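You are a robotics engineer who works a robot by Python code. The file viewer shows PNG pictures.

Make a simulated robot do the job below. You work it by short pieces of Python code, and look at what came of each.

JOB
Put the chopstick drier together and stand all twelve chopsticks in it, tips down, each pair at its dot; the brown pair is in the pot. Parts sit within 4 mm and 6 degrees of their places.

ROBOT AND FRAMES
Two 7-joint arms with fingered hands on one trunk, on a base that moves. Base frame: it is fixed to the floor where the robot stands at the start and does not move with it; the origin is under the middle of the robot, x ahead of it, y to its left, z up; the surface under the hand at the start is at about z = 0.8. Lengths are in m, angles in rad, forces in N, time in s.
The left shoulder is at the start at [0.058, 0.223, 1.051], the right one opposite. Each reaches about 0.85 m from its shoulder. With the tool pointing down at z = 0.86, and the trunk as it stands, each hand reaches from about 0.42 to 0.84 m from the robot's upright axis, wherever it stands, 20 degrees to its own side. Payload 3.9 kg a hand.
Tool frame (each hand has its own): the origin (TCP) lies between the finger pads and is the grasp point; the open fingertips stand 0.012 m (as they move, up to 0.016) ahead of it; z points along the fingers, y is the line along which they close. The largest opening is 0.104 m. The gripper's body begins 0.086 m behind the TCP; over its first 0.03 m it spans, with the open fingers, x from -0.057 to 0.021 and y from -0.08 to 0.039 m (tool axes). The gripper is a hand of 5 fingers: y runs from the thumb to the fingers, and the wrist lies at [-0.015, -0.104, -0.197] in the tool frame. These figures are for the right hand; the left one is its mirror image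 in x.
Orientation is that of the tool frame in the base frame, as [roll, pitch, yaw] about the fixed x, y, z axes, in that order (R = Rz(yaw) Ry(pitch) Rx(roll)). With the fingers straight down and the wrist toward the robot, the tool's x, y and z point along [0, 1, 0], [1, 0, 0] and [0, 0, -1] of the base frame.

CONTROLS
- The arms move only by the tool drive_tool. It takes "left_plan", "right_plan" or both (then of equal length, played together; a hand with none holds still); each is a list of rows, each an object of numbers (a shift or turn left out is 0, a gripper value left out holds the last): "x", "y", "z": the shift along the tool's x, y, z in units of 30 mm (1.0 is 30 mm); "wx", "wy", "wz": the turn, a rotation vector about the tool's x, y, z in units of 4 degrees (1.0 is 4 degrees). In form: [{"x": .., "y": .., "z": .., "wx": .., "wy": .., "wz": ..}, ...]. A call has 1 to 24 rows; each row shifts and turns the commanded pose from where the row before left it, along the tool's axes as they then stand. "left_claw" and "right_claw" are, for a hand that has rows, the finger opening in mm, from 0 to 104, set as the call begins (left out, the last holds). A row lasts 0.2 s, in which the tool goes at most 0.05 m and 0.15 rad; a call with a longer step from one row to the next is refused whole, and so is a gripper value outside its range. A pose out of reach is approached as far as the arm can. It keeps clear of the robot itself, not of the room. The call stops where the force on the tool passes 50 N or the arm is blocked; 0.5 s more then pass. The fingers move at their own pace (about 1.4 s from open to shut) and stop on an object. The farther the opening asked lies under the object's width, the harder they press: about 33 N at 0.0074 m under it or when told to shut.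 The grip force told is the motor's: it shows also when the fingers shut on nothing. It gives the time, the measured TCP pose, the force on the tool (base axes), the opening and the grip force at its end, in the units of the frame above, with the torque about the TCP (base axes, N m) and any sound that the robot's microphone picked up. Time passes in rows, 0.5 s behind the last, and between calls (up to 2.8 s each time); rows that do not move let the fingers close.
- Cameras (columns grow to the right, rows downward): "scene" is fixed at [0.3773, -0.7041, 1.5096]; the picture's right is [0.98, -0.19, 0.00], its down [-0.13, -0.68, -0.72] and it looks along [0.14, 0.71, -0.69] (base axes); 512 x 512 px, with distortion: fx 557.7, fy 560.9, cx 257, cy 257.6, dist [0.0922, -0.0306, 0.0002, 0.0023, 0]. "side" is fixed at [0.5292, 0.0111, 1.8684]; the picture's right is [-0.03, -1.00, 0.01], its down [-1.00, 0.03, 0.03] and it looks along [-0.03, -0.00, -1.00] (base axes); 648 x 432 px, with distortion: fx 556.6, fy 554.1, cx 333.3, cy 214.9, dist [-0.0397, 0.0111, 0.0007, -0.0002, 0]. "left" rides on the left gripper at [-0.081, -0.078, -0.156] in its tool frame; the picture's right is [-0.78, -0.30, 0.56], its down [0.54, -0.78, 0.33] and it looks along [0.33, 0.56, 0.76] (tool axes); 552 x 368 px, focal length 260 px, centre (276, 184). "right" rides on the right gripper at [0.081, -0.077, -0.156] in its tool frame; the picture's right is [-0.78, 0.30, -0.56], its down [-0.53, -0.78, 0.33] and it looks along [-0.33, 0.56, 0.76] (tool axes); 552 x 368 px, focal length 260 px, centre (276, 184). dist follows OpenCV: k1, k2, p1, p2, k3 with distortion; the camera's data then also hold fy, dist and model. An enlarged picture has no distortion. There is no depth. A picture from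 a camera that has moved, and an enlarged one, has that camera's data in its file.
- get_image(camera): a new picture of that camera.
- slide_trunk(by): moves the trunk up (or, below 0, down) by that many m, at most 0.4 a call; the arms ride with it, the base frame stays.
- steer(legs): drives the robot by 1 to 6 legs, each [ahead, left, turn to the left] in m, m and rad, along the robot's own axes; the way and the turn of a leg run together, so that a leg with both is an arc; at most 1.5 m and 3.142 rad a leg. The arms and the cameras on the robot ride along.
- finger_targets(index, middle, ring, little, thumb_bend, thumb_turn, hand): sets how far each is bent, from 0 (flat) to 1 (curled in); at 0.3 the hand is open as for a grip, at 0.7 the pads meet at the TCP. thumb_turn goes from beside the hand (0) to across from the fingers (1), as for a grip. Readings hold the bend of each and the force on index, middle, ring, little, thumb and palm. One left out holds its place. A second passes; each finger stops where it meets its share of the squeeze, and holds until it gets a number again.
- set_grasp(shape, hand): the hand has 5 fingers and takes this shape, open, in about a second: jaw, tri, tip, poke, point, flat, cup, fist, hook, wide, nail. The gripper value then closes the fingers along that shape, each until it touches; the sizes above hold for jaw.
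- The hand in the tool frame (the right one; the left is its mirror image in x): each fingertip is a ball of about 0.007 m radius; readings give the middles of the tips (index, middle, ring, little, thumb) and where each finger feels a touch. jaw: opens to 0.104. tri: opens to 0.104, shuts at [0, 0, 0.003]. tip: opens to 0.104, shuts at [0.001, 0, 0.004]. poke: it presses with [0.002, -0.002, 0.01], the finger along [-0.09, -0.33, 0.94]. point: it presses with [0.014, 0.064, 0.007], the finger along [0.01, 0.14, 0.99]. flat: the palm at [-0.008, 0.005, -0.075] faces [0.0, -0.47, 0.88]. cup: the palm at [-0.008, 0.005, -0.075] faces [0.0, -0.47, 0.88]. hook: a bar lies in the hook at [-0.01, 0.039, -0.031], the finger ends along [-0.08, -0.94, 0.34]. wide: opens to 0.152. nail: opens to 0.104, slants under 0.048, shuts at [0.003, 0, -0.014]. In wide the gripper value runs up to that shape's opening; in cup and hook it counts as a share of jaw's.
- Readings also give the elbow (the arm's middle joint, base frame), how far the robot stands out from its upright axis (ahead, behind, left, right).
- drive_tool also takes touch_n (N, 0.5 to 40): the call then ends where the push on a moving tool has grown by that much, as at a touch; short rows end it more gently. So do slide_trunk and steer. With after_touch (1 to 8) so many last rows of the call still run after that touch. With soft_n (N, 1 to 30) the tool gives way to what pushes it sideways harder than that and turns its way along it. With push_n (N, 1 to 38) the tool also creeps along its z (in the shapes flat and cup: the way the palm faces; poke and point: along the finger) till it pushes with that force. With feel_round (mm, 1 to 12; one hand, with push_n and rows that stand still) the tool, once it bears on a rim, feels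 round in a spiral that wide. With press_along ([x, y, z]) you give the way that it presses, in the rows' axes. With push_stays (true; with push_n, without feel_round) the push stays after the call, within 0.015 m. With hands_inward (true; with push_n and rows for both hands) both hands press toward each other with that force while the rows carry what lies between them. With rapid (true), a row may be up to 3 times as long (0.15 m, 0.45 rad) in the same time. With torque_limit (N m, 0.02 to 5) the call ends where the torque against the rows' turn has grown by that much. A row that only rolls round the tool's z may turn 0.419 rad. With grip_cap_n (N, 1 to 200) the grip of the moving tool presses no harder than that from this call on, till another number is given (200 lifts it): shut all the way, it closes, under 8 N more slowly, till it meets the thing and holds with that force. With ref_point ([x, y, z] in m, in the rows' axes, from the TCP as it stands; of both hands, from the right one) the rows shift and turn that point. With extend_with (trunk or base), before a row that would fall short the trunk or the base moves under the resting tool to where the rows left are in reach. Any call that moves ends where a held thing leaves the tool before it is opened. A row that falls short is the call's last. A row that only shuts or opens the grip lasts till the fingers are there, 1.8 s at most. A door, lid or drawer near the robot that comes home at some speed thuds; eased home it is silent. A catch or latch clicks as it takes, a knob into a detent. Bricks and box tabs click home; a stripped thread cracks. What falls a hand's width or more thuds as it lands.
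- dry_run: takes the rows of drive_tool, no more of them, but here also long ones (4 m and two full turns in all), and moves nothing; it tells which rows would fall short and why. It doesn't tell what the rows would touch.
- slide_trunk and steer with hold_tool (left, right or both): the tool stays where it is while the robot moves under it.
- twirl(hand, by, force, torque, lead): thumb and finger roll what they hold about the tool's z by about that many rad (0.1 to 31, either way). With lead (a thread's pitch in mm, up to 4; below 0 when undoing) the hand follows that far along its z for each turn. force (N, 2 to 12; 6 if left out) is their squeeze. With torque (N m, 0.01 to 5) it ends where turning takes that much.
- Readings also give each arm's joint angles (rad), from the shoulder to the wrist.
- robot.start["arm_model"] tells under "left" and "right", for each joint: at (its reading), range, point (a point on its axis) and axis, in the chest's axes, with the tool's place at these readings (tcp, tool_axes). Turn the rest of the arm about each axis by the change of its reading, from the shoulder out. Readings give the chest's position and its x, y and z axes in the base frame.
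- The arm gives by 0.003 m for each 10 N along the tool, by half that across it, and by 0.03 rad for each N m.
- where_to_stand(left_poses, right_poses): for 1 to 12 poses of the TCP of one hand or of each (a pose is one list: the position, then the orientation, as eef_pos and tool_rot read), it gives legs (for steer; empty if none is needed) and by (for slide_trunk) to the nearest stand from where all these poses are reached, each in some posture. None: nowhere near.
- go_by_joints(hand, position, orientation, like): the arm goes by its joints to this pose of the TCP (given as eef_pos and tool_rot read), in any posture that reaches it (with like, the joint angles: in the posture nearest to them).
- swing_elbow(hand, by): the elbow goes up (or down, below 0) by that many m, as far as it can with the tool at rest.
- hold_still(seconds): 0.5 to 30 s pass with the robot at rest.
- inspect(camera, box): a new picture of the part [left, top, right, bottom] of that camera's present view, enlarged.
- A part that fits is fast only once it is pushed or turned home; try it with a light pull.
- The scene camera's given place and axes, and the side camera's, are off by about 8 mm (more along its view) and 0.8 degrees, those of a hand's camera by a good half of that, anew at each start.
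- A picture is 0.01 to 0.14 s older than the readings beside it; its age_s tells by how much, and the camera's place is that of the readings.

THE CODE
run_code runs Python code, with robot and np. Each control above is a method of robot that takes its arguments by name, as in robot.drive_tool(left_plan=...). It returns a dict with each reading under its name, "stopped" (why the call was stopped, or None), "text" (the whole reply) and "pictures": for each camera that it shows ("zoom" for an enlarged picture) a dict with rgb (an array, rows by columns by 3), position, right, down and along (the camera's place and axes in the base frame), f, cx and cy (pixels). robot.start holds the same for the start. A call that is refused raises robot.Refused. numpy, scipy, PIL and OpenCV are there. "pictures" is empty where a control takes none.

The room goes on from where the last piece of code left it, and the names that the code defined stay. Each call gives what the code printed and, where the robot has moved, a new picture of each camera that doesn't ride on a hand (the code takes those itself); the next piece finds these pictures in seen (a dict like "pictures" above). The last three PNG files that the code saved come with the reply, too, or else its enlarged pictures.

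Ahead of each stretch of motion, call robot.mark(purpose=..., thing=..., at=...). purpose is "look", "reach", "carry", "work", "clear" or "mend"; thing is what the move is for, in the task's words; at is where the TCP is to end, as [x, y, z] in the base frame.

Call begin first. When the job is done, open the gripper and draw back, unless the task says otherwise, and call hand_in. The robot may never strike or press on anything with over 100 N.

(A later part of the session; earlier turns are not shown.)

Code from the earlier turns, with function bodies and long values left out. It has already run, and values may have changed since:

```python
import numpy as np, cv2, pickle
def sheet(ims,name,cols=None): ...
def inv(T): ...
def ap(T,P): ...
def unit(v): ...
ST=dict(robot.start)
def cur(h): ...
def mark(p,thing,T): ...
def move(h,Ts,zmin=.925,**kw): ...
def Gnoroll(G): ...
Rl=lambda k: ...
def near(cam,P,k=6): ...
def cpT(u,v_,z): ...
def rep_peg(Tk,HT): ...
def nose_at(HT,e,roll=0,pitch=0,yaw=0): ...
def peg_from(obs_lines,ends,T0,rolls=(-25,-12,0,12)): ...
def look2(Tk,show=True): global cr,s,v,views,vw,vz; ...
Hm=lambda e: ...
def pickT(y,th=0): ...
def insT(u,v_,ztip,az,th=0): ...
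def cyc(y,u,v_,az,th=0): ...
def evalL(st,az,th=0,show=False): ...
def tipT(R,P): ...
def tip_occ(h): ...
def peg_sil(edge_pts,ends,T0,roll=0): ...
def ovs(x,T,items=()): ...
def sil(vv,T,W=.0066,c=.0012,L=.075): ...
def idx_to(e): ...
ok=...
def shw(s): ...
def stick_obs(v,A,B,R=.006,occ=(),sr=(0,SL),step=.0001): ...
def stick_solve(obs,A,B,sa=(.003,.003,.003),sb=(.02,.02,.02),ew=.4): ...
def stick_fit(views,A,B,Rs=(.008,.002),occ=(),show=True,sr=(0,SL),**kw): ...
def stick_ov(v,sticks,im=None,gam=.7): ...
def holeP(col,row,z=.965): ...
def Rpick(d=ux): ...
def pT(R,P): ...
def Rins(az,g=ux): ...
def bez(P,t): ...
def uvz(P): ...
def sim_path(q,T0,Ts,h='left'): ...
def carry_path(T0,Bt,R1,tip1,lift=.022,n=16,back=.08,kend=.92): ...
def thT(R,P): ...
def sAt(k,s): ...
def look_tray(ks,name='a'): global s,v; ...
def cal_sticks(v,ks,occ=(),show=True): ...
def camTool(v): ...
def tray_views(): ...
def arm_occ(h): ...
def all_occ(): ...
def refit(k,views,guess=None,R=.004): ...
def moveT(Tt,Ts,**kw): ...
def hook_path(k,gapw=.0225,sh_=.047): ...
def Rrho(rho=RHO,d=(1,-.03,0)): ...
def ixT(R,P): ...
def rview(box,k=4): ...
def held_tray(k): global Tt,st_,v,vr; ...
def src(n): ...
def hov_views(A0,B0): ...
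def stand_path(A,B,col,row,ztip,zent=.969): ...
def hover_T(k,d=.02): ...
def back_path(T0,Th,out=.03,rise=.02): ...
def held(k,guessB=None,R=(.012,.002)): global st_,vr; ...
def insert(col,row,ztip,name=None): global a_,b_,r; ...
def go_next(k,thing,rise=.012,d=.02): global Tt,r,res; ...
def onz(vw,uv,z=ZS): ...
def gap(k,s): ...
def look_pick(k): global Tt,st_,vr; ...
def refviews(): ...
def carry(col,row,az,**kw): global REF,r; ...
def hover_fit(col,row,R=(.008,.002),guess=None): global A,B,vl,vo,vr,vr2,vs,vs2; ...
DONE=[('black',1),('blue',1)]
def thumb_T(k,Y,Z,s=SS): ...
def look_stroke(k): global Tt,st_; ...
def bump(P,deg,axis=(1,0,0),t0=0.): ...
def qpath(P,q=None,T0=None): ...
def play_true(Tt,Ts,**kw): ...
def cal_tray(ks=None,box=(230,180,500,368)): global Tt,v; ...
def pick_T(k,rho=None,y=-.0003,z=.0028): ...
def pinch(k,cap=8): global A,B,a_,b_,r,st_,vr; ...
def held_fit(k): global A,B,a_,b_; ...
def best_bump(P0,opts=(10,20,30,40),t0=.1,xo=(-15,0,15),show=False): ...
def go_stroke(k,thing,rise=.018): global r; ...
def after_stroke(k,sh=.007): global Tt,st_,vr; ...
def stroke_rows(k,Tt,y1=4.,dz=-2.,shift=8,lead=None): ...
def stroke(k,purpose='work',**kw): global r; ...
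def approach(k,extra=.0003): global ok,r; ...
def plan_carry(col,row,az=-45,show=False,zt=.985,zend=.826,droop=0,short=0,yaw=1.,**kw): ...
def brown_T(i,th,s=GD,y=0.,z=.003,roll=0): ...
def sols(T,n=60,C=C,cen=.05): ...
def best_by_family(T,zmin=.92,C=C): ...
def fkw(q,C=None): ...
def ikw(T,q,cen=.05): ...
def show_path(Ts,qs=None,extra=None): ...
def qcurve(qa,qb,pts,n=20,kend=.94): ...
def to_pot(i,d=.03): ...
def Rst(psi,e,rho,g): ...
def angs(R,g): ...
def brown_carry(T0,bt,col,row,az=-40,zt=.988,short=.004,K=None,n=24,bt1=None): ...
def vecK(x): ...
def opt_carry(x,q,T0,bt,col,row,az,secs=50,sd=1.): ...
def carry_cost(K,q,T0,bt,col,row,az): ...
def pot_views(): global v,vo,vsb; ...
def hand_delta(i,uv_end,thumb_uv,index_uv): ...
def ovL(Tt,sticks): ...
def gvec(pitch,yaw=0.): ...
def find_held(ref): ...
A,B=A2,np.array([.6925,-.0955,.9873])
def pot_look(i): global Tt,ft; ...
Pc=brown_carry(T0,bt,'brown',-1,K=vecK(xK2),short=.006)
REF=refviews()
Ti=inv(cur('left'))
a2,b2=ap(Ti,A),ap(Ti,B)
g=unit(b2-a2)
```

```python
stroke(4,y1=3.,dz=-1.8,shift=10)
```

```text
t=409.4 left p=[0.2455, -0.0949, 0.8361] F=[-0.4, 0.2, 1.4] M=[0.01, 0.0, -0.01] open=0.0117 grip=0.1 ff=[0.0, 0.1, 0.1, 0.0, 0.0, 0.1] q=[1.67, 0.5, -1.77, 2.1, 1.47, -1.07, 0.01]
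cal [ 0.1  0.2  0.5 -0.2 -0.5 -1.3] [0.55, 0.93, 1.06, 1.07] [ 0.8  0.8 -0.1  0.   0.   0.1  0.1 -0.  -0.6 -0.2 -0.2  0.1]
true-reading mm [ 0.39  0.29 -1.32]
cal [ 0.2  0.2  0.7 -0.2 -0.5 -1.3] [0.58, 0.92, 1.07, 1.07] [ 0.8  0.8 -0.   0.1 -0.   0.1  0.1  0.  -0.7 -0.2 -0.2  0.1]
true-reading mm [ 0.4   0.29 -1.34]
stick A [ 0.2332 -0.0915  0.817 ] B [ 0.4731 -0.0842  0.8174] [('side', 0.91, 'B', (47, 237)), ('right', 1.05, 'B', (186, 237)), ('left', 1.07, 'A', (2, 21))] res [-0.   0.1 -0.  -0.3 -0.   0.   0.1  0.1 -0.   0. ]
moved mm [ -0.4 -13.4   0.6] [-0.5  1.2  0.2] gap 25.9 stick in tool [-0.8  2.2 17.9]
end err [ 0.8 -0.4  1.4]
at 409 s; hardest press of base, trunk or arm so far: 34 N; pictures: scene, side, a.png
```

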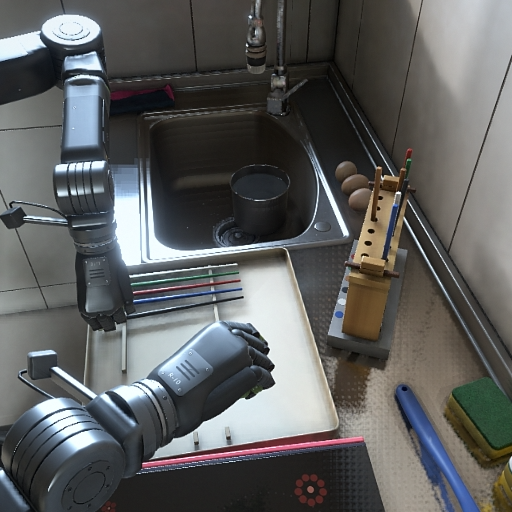

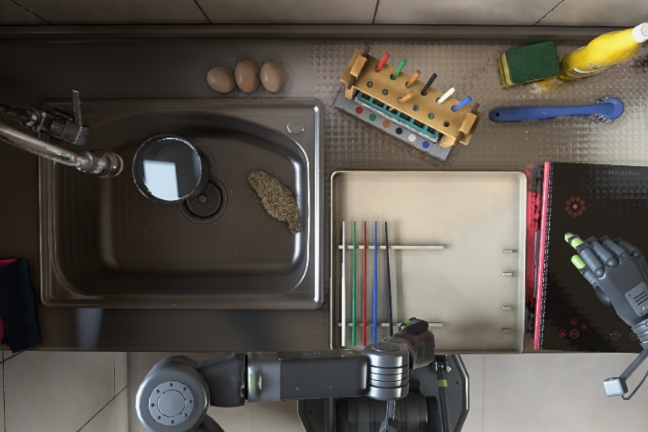

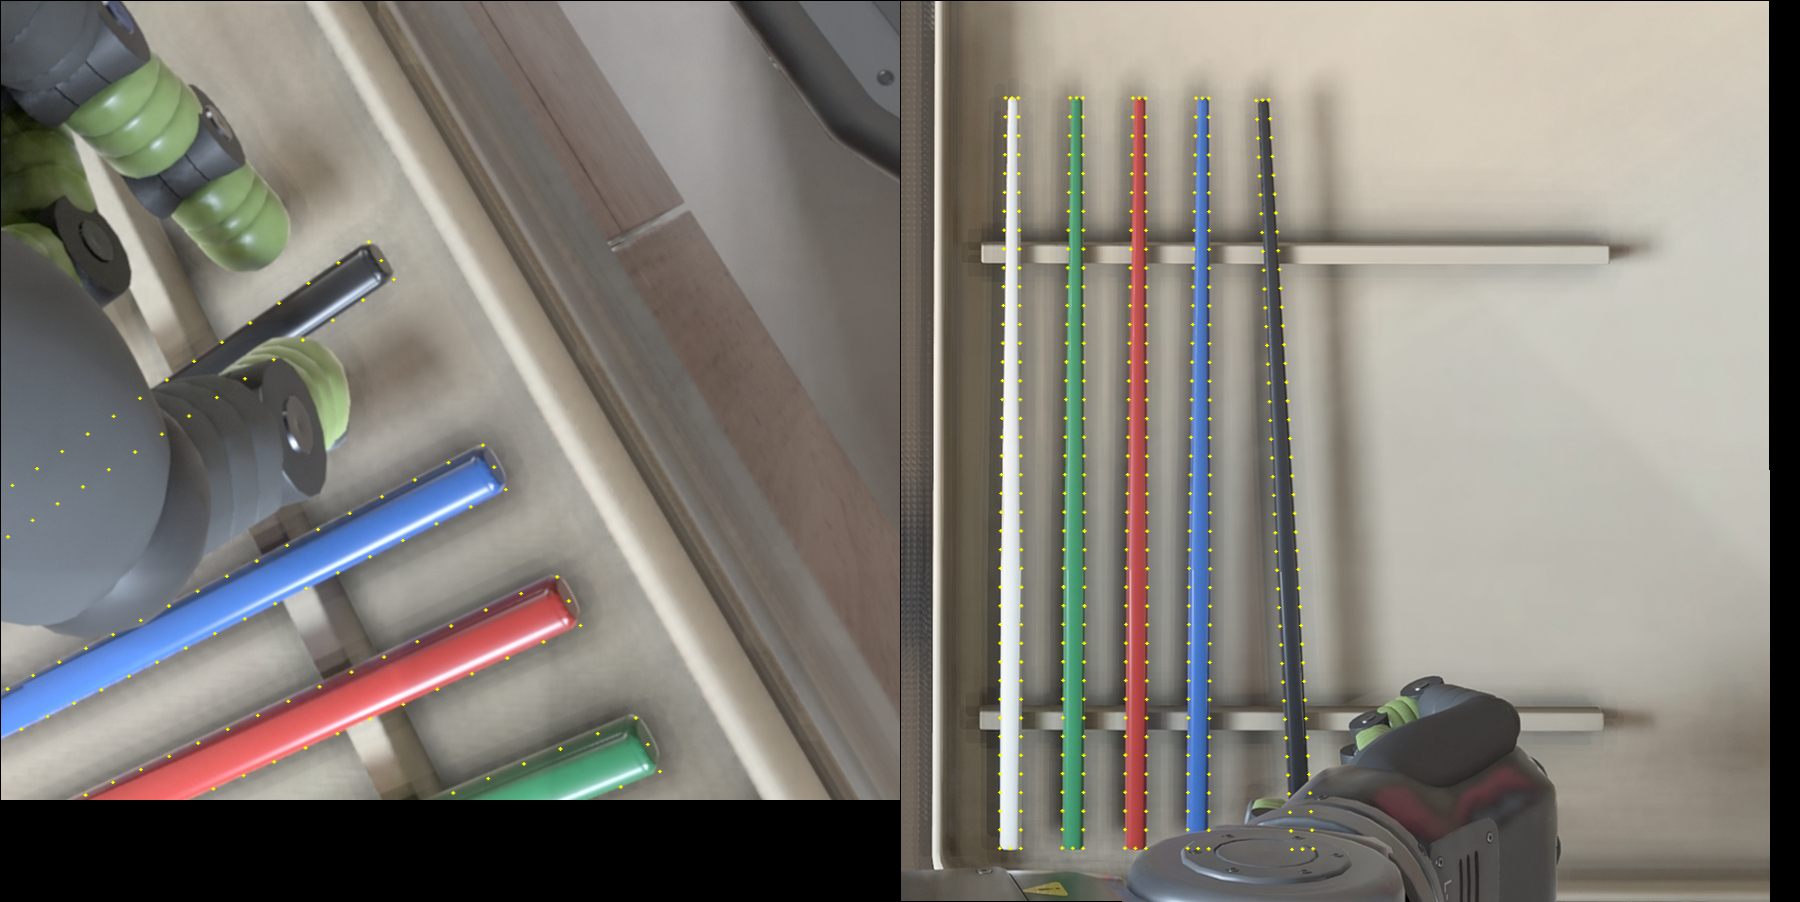

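```python
approach(4)
if ok:
    pinch(4,8)
    for az in (-38,-42,-46): plan_carry('black',-1,az,az==-42,zend=.845,droop=4.,short=.005,lift=.03,zt=.987,yaw=0.)
```

```text
t=410.8 left p=[0.2473, -0.0924, 0.8203] F=[0.5, -0.6, 0.2] M=[-0.02, 0.02, 0.05] open=0.0117 grip=0.1 ff=[0.4, 0.0, 0.0, 0.0, 0.1, 0.0] q=[1.64, 0.51, -1.8, 2.11, 1.39, -1.05, 0.09]
  rows 6 err mm [ 2.5  0.  -0.4] deg [-0.08 -0.22 -0.01] meas-cmd [ 1.4  0.1 -0.6]
  elbow [0.2529, 0.2438, 1.1019] pred dq [-0.  0.  0. -0. -0. -0. -0.]
cal [ 0.2  0.1  0.3 -0.1 -1.1 -0.8] [0.91, 1.05, 1.07, 1.04] [ 0.4  0.3 -0.6 -0.  -0.2  0.1 -0.2 -0.2  0.1  0.   0.  -0. ]
true-reading mm [-2.15 -0.07 -1.4 ]
stick in tool [ 0.  -0.7  2.2] [-0.0011, 0.0124, 0.0041] [[-0.0045, 0.0143, 0.0119], None, None, None, None]
t=411.8 left p=[0.2472, -0.0924, 0.8202] F=[0.3, 0.0, -0.1] M=[0.0, 0.02, 0.0] open=0.0044 grip=8.0 ff=[6.1, 0.0, 0.1, 0.1, 6.1, 0.1] q=[1.64, 0.51, -1.8, 2.11, 1.39, -1.05, 0.09]
[-0.0015, 0.0078, 0.0037] [-0.0001, -0.009, 0.0028] [[-0.001, 0.0028, 0.0047], None, None, None, [-0.0001, -0.0037, 0.0028]]
cal [ 0.1  0.1  0.3 -0.2 -1.2 -1.2] [0.91, 1.05, 1.08] [ 0.4  0.3 -0.6 -0.  -0.1  0.1 -0.1 -0.2  0.1]
true-reading mm [-2.3   0.01 -0.9 ]
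stick A [ 0.2328 -0.0919  0.8178] B [ 0.4728 -0.0902  0.8184] [('side', 1.01, 'B', (53, 237)), ('right', 1.05, 'B', (185, 237)), ('left', 0.95, 'A', (2, 11))] res [-0.  0.  0. -0.  0. -0.  0.  0.  0. -0.]
in hand: top [-12.1  -0.4   1.7] tip [227.9   5.2   0.5] at x=0 [ 0.  -0.1  1.6] yaw/pitch deg [ 1.3 -0.3]
az -38 margin 0.3 elbow 0.993 err 0.0003 q5 -0.63 [ 1.25  0.18 -1.04  1.33 -0.25 -0.99  2.7 ]
az -42 margin 0.33 elbow 0.993 err 0.0003 q5 -0.61 [ 1.25  0.21 -1.03  1.34 -0.2  -0.91  2.67]
[ 0.398 -0.114  1.068] [0.527 0.022 0.939] [[-0.048 -0.205  0.939]]
[ 0.433 -0.118  1.1  ] [0.541 0.016 0.95 ] [[-0.05 -0.19  0.95]]
[ 0.469 -0.121  1.129] [0.555 0.005 0.96 ] [[-0.047 -0.172  0.96 ]]
[ 0.505 -0.125  1.155] [ 0.57  -0.012  0.968] [[-0.039 -0.15   0.968]]
[ 0.539 -0.129  1.177] [ 0.585 -0.034  0.975] [[-0.028 -0.127  0.975]]
[ 0.571 -0.13   1.195] [ 0.601 -0.057  0.981] [[-0.014 -0.102  0.981]]
[ 0.6   -0.129  1.208] [ 0.616 -0.081  0.985] [[-0.001 -0.077  0.985]]
[ 0.625 -0.121  1.215] [ 0.631 -0.102  0.988] [[ 0.01  -0.054  0.988]]
[ 0.645 -0.114  1.216] [ 0.646 -0.115  0.988] [[ 0.015 -0.035  0.988]]
[ 0.658 -0.12   1.215] [ 0.66  -0.121  0.987] [[ 0.014 -0.02   0.987]]
az -46 margin 0.34 elbow 0.994 err 0.0003 q5 -0.58 [ 1.25  0.25 -1.03  1.35 -0.14 -0.82  2.64]
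at 412 s; hardest press of base, trunk or arm so far: 34 N; pictures: scene, side, a.png, b.png, c.png
```

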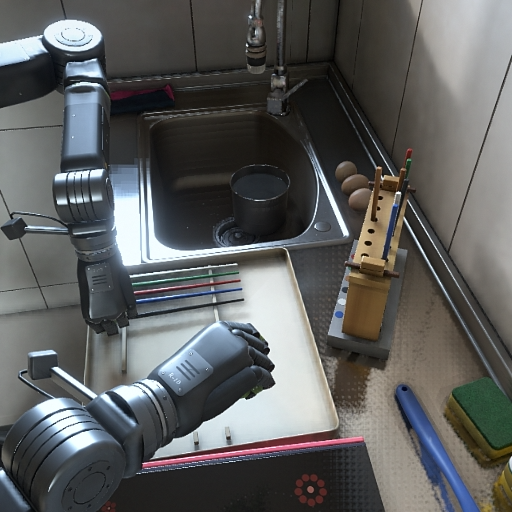

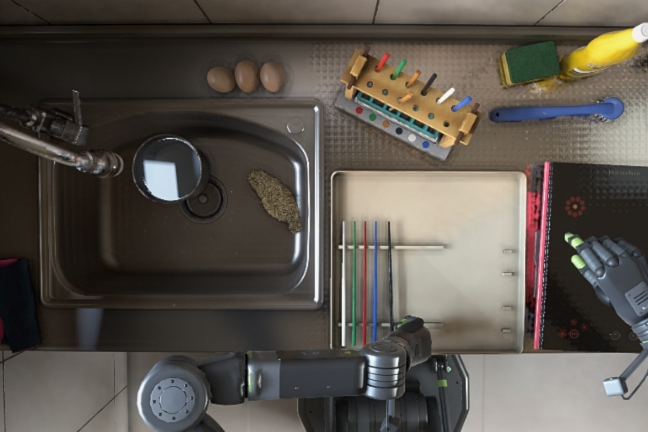

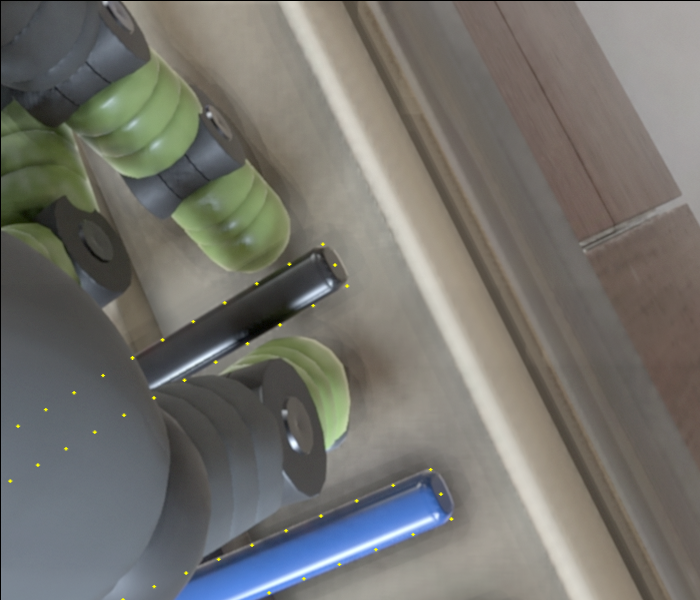

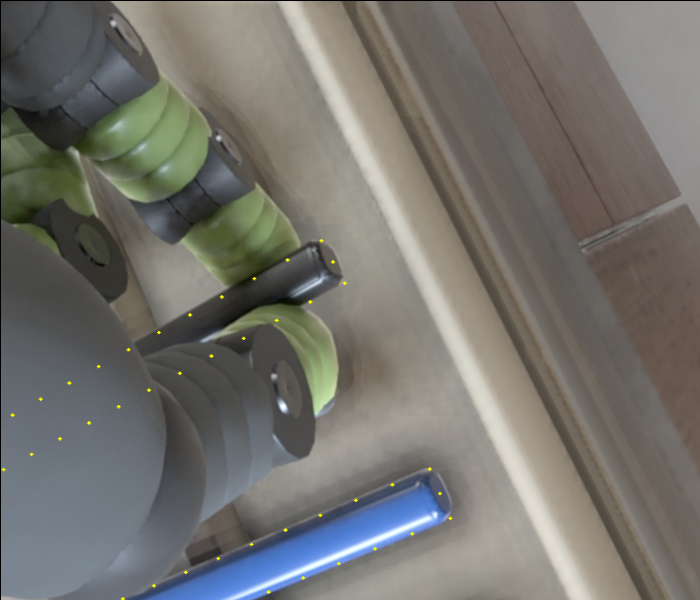

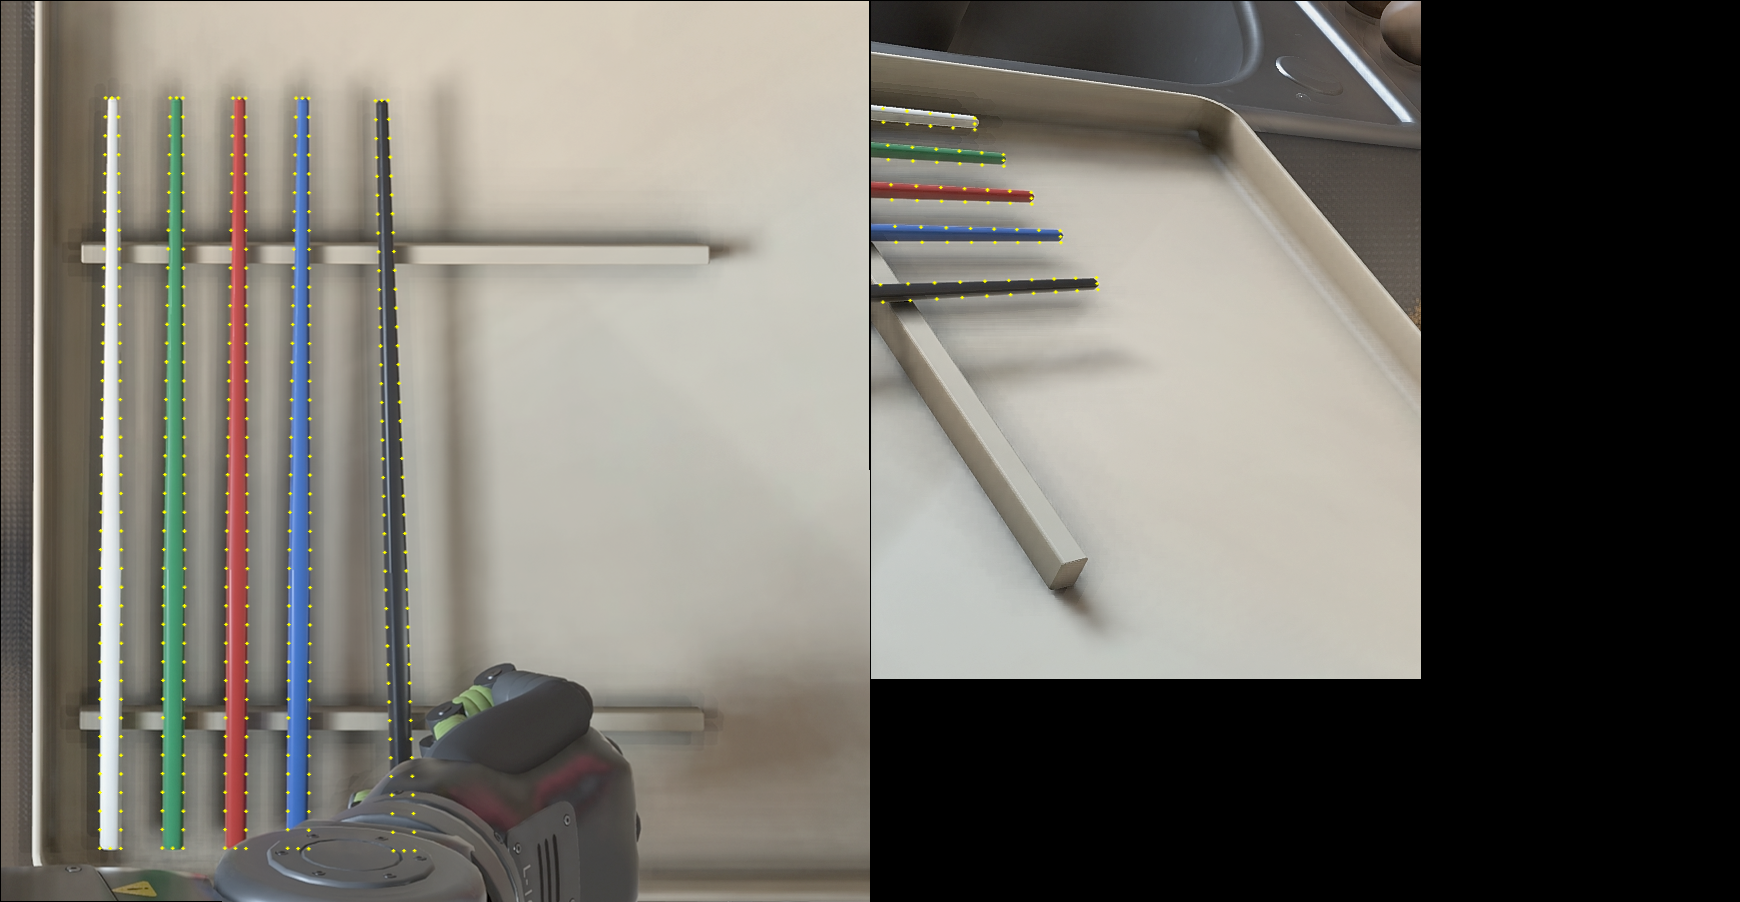

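```python
carry('black',-1,-38,zend=.845,droop=4.,short=.005,lift=.03,zt=.987,yaw=0.)
```

```text
az -38 margin 0.3 elbow 0.993 err 0.0003 q5 -0.63 [ 1.25  0.18 -1.04  1.33 -0.25 -0.99  2.7 ]
t=417.8 left p=[0.6581, -0.1217, 1.2125] F=[1.1, -0.3, 0.2] M=[0.01, 0.03, 0.0] open=0.0034 grip=8.4 ff=[6.6, 0.1, 0.0, 0.0, 6.7, 0.1] q=[1.48, 0.15, -0.94, 1.32, -0.01, -1.11, 2.47]
  rows 25 err mm [-0.2 -1.3 -2.5] deg [ 0.51 -0.01 -0.11] meas-cmd [-0.2 -1.3 -2.5]
  elbow [0.2786, 0.1352, 1.068] pred dq [-0.02  0.    0.02  0.01 -0.01  0.01 -0.02]
found pitch,yaw [43.6  4.1  5.6]
stick A [ 0.6583 -0.1235  1.2244] B [ 0.6737 -0.1034  0.9857] [('scene', 0.95, '', (140, 219)), ('scene', 0.84, '', (33, 216)), ('right', 1.11, '', (185, 219)), ('right', 0.94, '', (36, 219))] res [ 0.2 -0.4 -0.1  0.2  0.  -0.1  0.   0.1 -0. ]
stick A [ 0.6586 -0.1233  1.2264] B [ 0.6734 -0.1036  0.9877] [('scene', 0.95, '', (141, 218)), ('scene', 0.84, '', (33, 216)), ('right', 1.11, '', (186, 218)), ('right', 0.94, '', (36, 218)), ('side', 0.83, 'A', (2, 35))] res [ 0.2 -0.4  0.1  0.1 -0.1 -0.1 -0.1  0.1  0.2 -0.1 -0.2  0. ]
tip uvz [[ -8.5 -15.9 985.7]] [[ -8.2 -16.  987.7]] top [[  16.2  -19.6 1226.4]] hole [[ 14.2 -14.7 965. ]] rcal [ 0.2  0.2 -0.1  0.   0.1  0.8]
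in hand [-14.   -0.9   0.4] [224.4  22.1  16.7] [5.5 3.9]
at 418 s; hardest press of base, trunk or arm so far: 34 N; pictures: scene, side, a.png
```

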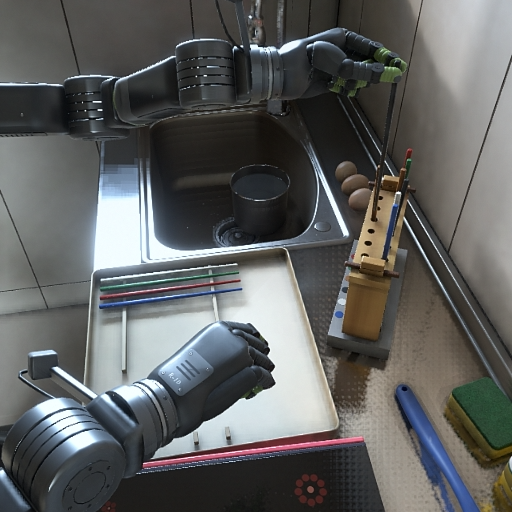

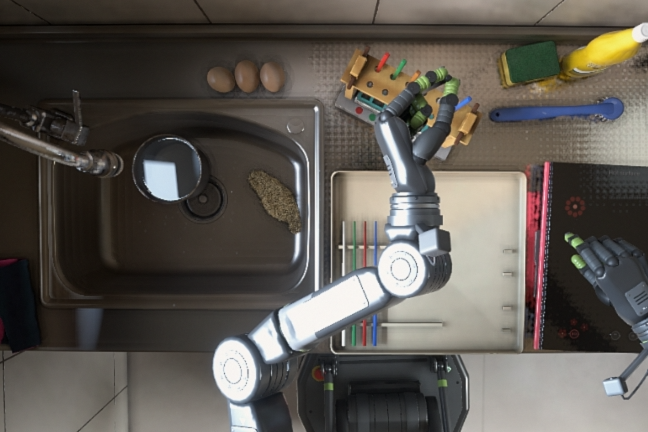

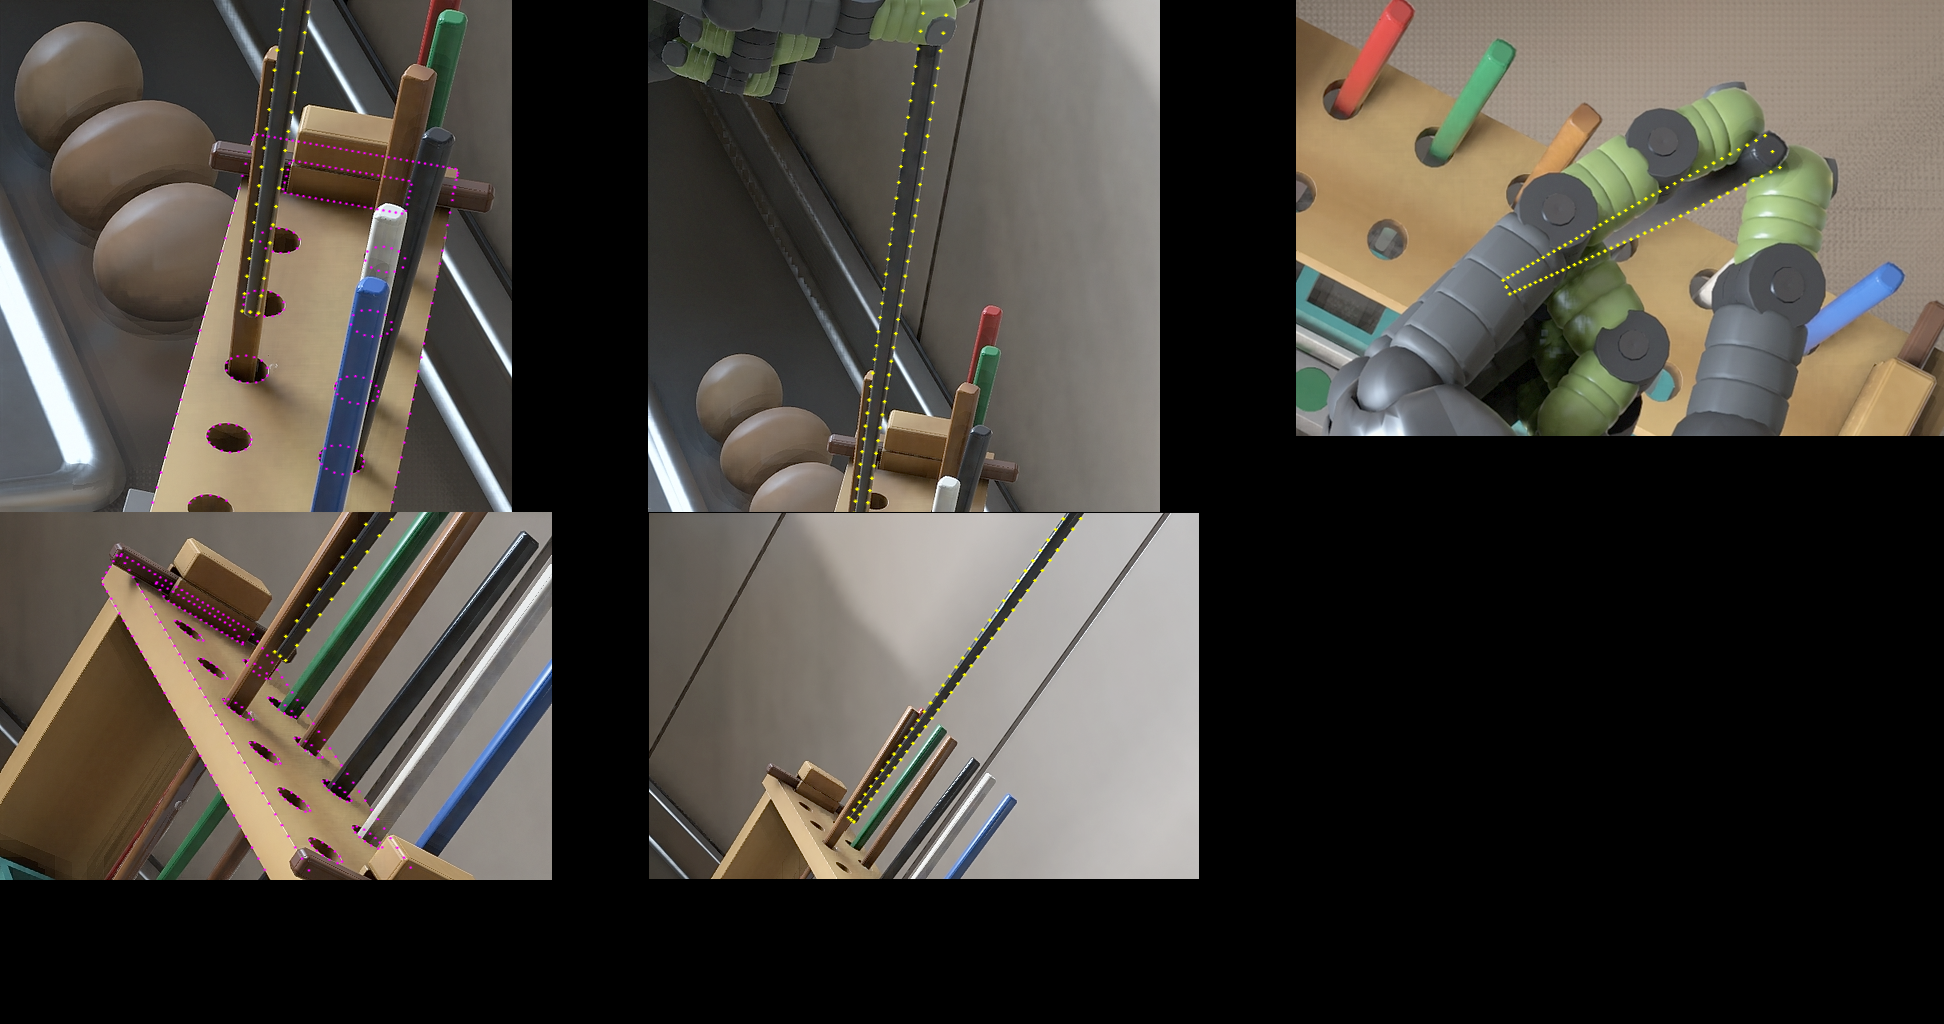

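```python
import inspect
vs=near('scene',holeP('black',-1,1.03),4); vr=rview((170,10,354,133),3)
sheet([stick_ov(vs,[(A,B)]),stick_ov(vr,[(A,B)])],'a')
print((uvz([A,B])*1000).round(1))
```

```text
[[  16.2  -19.6 1226.4]
 [  -8.2  -16.   987.7]]
at 418 s; hardest press of base, trunk or arm so far: 34 N; pictures: a.png
```

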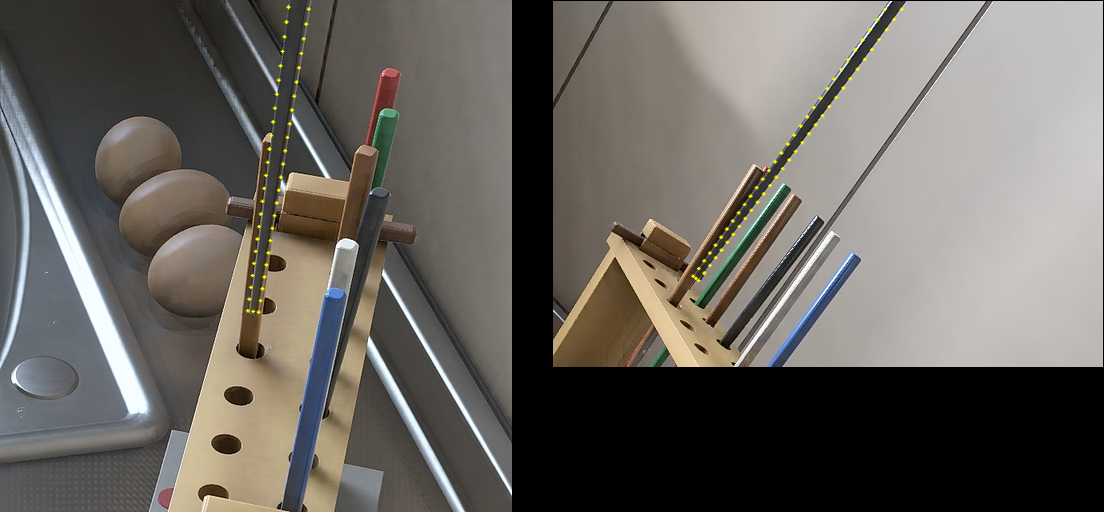

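```python
Ps=stand_path(A,B,'black',-1,.843,zent=.972); Ti=inv(cur('left')); a_,b_=ap(Ti,A),ap(Ti,B)
o=sim_path(np.array(ST['left_joint angles']),cur('left'),Ps); print(o[1:])
mark('carry','black chopstick',Ps[0])
r=move('left',Ps[:1],ref='meas',v=.012,w=.05,zmin=.91)
hover_fit('black',-1,R=(.004,.002))
Ti=inv(cur('left')); a2,b2=ap(Ti,A),ap(Ti,B); g=unit(b2-a2); print('in hand',(a2*1000).round(1),(b2*1000).round(1),np.degrees(g[1:]).round(1))
```

```text
turn deg 5.8 shift mm [ -9.5 -20.2]
(np.float64(0.29), np.float64(0.984), np.float64(0.0002))
t=419.1 left p=[0.6587, -0.1214, 1.2017] F=[1.5, 0.0, -0.6] M=[0.02, 0.0, 0.01] open=0.0034 grip=8.2 ff=[6.6, 0.0, 0.0, 0.0, 6.6, 0.0] q=[1.46, 0.15, -0.92, 1.33, 0.02, -1.12, 2.54]
  rows 5 err mm [ 0.5 -0.1  0.7] deg [-0.07 -0.11 -0.02] meas-cmd [ 0.3 -1.3 -1.8]
  elbow [0.2807, 0.1355, 1.0574] pred dq [ 0.01  0.01 -0.02  0.    0.01 -0.    0.01]
stick A [ 0.6593 -0.121   1.2156] B [ 0.6655 -0.1217  0.9757] [('scene', 0.99, 'B', (147, 237)), ('scene', 0.85, '', (33, 219)), ('right', 0.97, 'B', (189, 237)), ('right', 0.86, 'B', (27, 237))] res [ 0.1 -0.3 -0.1 -0.1  0.3 -0.   0.1  0.   0.  -0.1  0.   0. ]
stick A [ 0.659  -0.1216  1.2155] B [ 0.6659 -0.1213  0.9755] [('scene', 0.99, 'B', (147, 237)), ('scene', 0.85, '', (33, 219)), ('right', 0.97, 'B', (189, 237)), ('right', 0.86, 'B', (27, 237)), ('side', 0.89, 'A', (2, 146))] res [ 0.2 -0.1 -0.  -0.1  0.4 -0.1 -0.   0.   0.1 -0.2  0.1 -0.1  0.4 -0.3  0. ]
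tip uvz [[ 11.5 -14.4 975.7]] [[ 11.  -14.2 975.5]] top [[  14.5  -20.1 1215.5]] hole [[ 14.2 -14.7 965. ]] rcal [0.3 0.3 0.  0.1 0.  0.8]
in hand [-13.7  -1.2  -0.2] [224.3  25.   15.9] [6.3 3.8]
at 419 s; hardest press of base, trunk or arm so far: 34 N; pictures: scene, side, a.png
```

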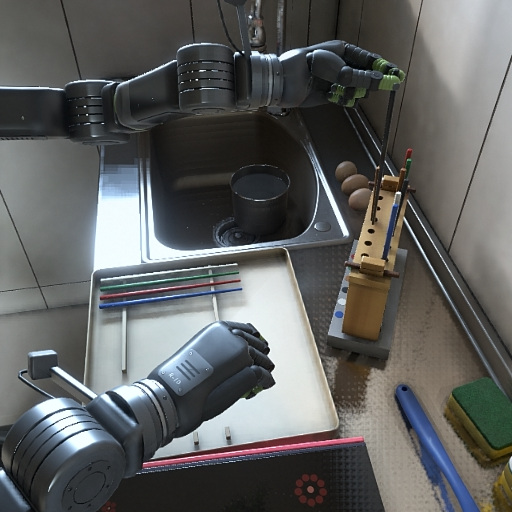

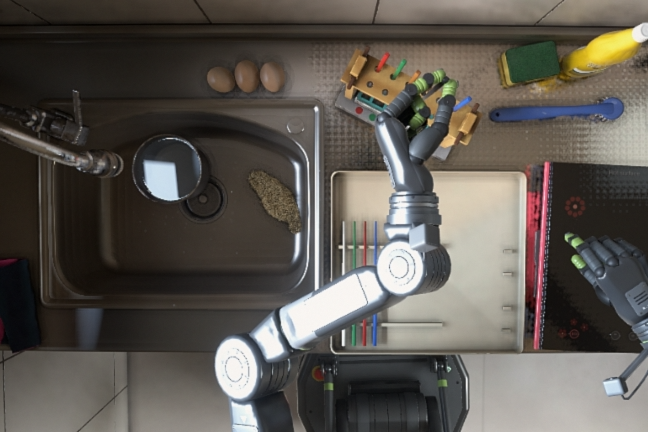

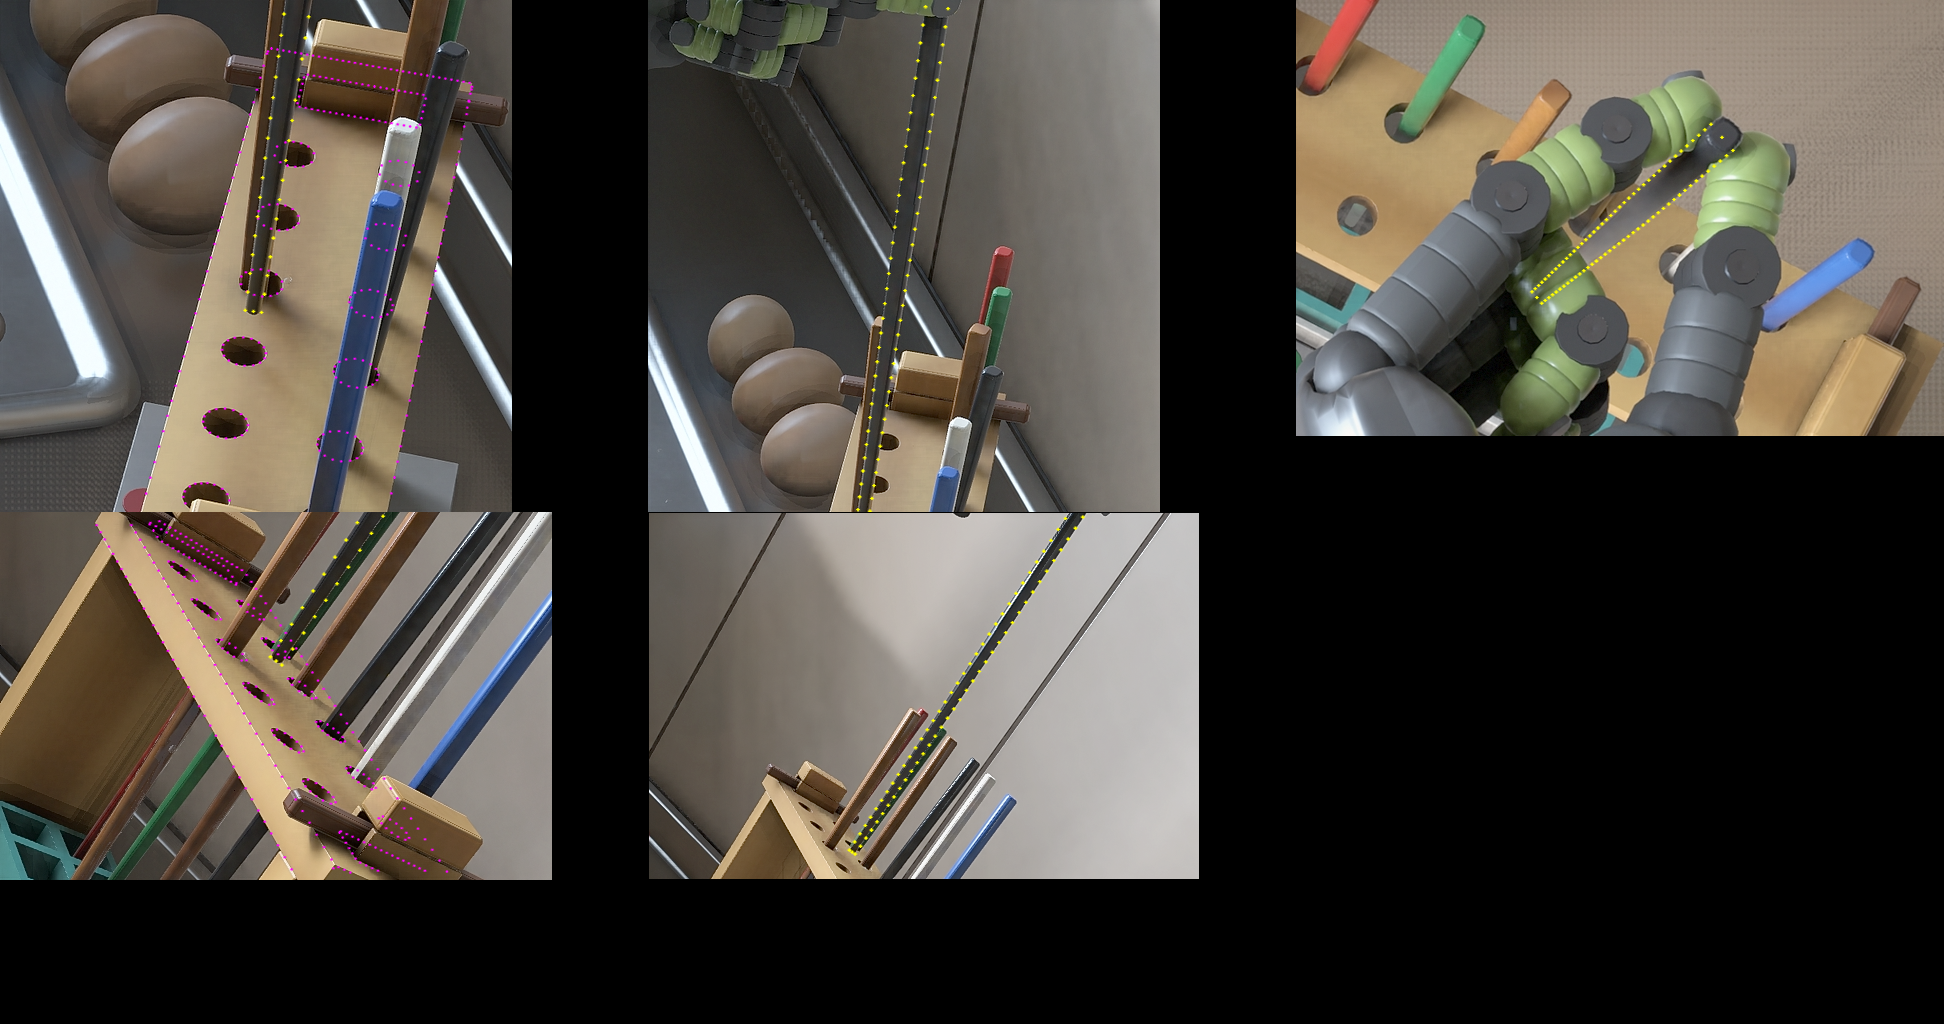

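```python
insert('black',-1,.843)
```

```text
turn deg 0.8 shift mm [-1.9 -2.6]
(np.float64(0.28), np.float64(0.986), np.float64(0.0002))
t=425.1 left p=[0.6602, -0.1229, 1.0706] F=[1.1, -1.0, -0.2] M=[0.01, -0.01, 0.01] open=0.0034 grip=7.9 ff=[6.7, 0.1, 0.1, 0.1, 6.5, 0.0] q=[1.22, 0.17, -0.98, 1.35, -0.21, -1.0, 2.71]
  rows 14 err mm [-1.1 -0.2  1.4] deg [-0.11  0.12  0.09] meas-cmd [-0.5 -0.5 -0.4]
  elbow [0.2544, 0.1405, 0.9845] pred dq [-0.01 -0.01  0.02 -0.   -0.    0.   -0.01]
[[14.9, -18.0, 1084.4], [15.3, -13.2, 844.4]]
at 425 s; hardest press of base, trunk or arm so far: 34 N; pictures: scene, side, a.png
```

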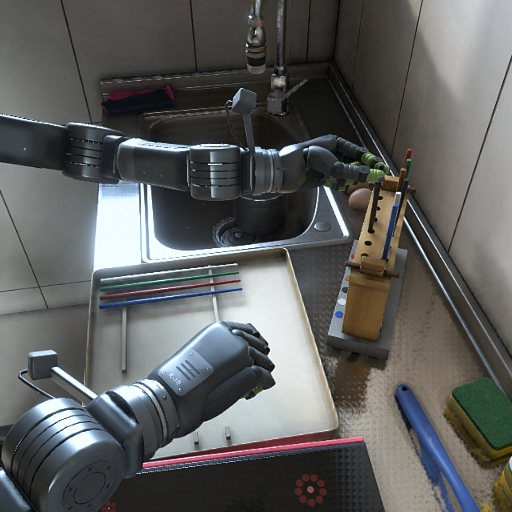

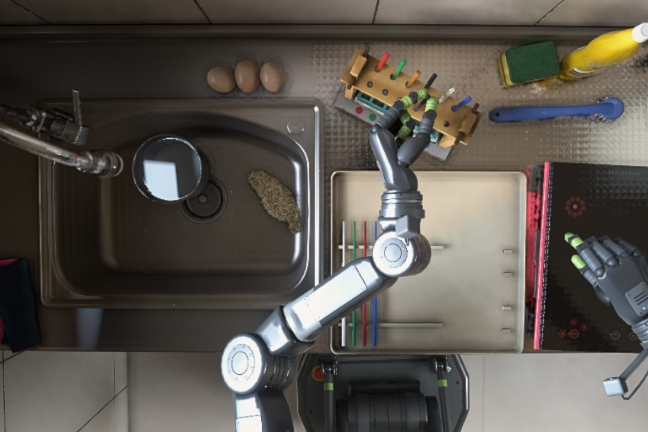

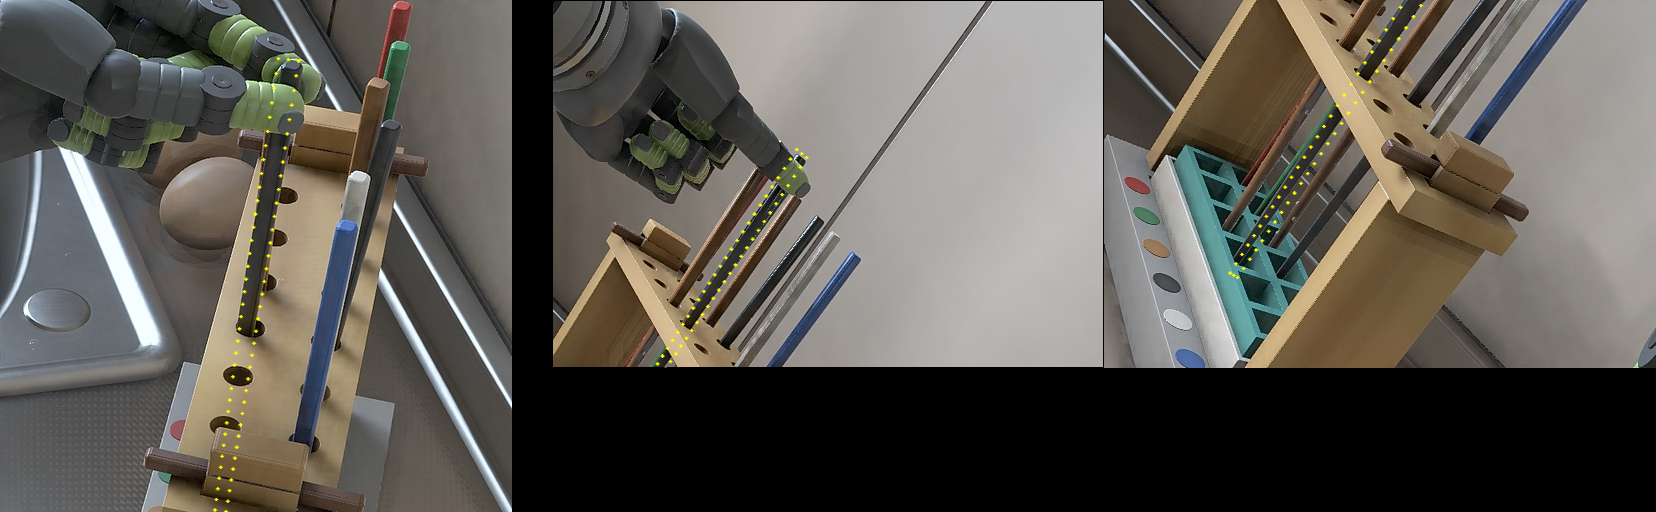

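```python
DONE.append(('black',-1))
go_stroke(3,'black chopstick',rise=.01)
```

```text
bump 30 0 margin 0.29 elbow 0.979 q5 -0.8 [ 1.79  0.55 -1.88  2.    1.63 -0.98 -0.2 ]
t=426.4 left p=[0.6602, -0.1226, 1.0709] F=[-0.1, 0.4, 0.3] M=[0.04, 0.02, -0.03] open=0.012 grip=0.0 ff=[0.2, 0.0, 0.0, 0.0, 0.0, 0.1] q=[1.22, 0.17, -0.98, 1.35, -0.21, -1.0, 2.71]
t=432.9 left p=[0.288, -0.0655, 0.8415] F=[0.0, -0.9, -0.6] M=[-0.01, -0.02, 0.01] open=0.0115 grip=0.1 ff=[0.1, 0.1, 0.0, 0.0, 0.0, 0.0] q=[1.74, 0.56, -1.84, 2.0, 1.6, -1.01, -0.2]
  rows 28 err mm [-1.1 -0.5 -0.8] deg [ 0.31 -0.01 -0.21] meas-cmd [-1.1 -0.5 -0.8]
  elbow [0.2452, 0.2603, 1.132] pred dq [-0.05  0.01  0.05 -0.   -0.03 -0.04  0.  ]
cal [ 0.3  0.7  0.   1.2 -1.  -1.4] [1.07, 1.06, 1.08, 1.08] [ 0.1  0.1  0.  -0.  -0.1  0.1  0.1  0.   0.1 -0.1 -0.1  0.1]
true-reading mm [-0.69  0.04 -2.27]
cal [ 0.3  0.7  0.   1.2 -1.  -1.4] [1.07, 1.07, 1.08, 1.08] [ 0.1  0.1 -0.  -0.  -0.1  0.1  0.1  0.   0.1 -0.1 -0.1  0. ]
true-reading mm [-0.72  0.04 -2.28]
thumb off target [-1.8 -1.4 15.3] [[-1.5, 13.100000000000001, 3.9], [-0.2, -12.5, 3.3]]
at 433 s; hardest press of base, trunk or arm so far: 34 N; pictures: scene, side, a.png, b.png
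```

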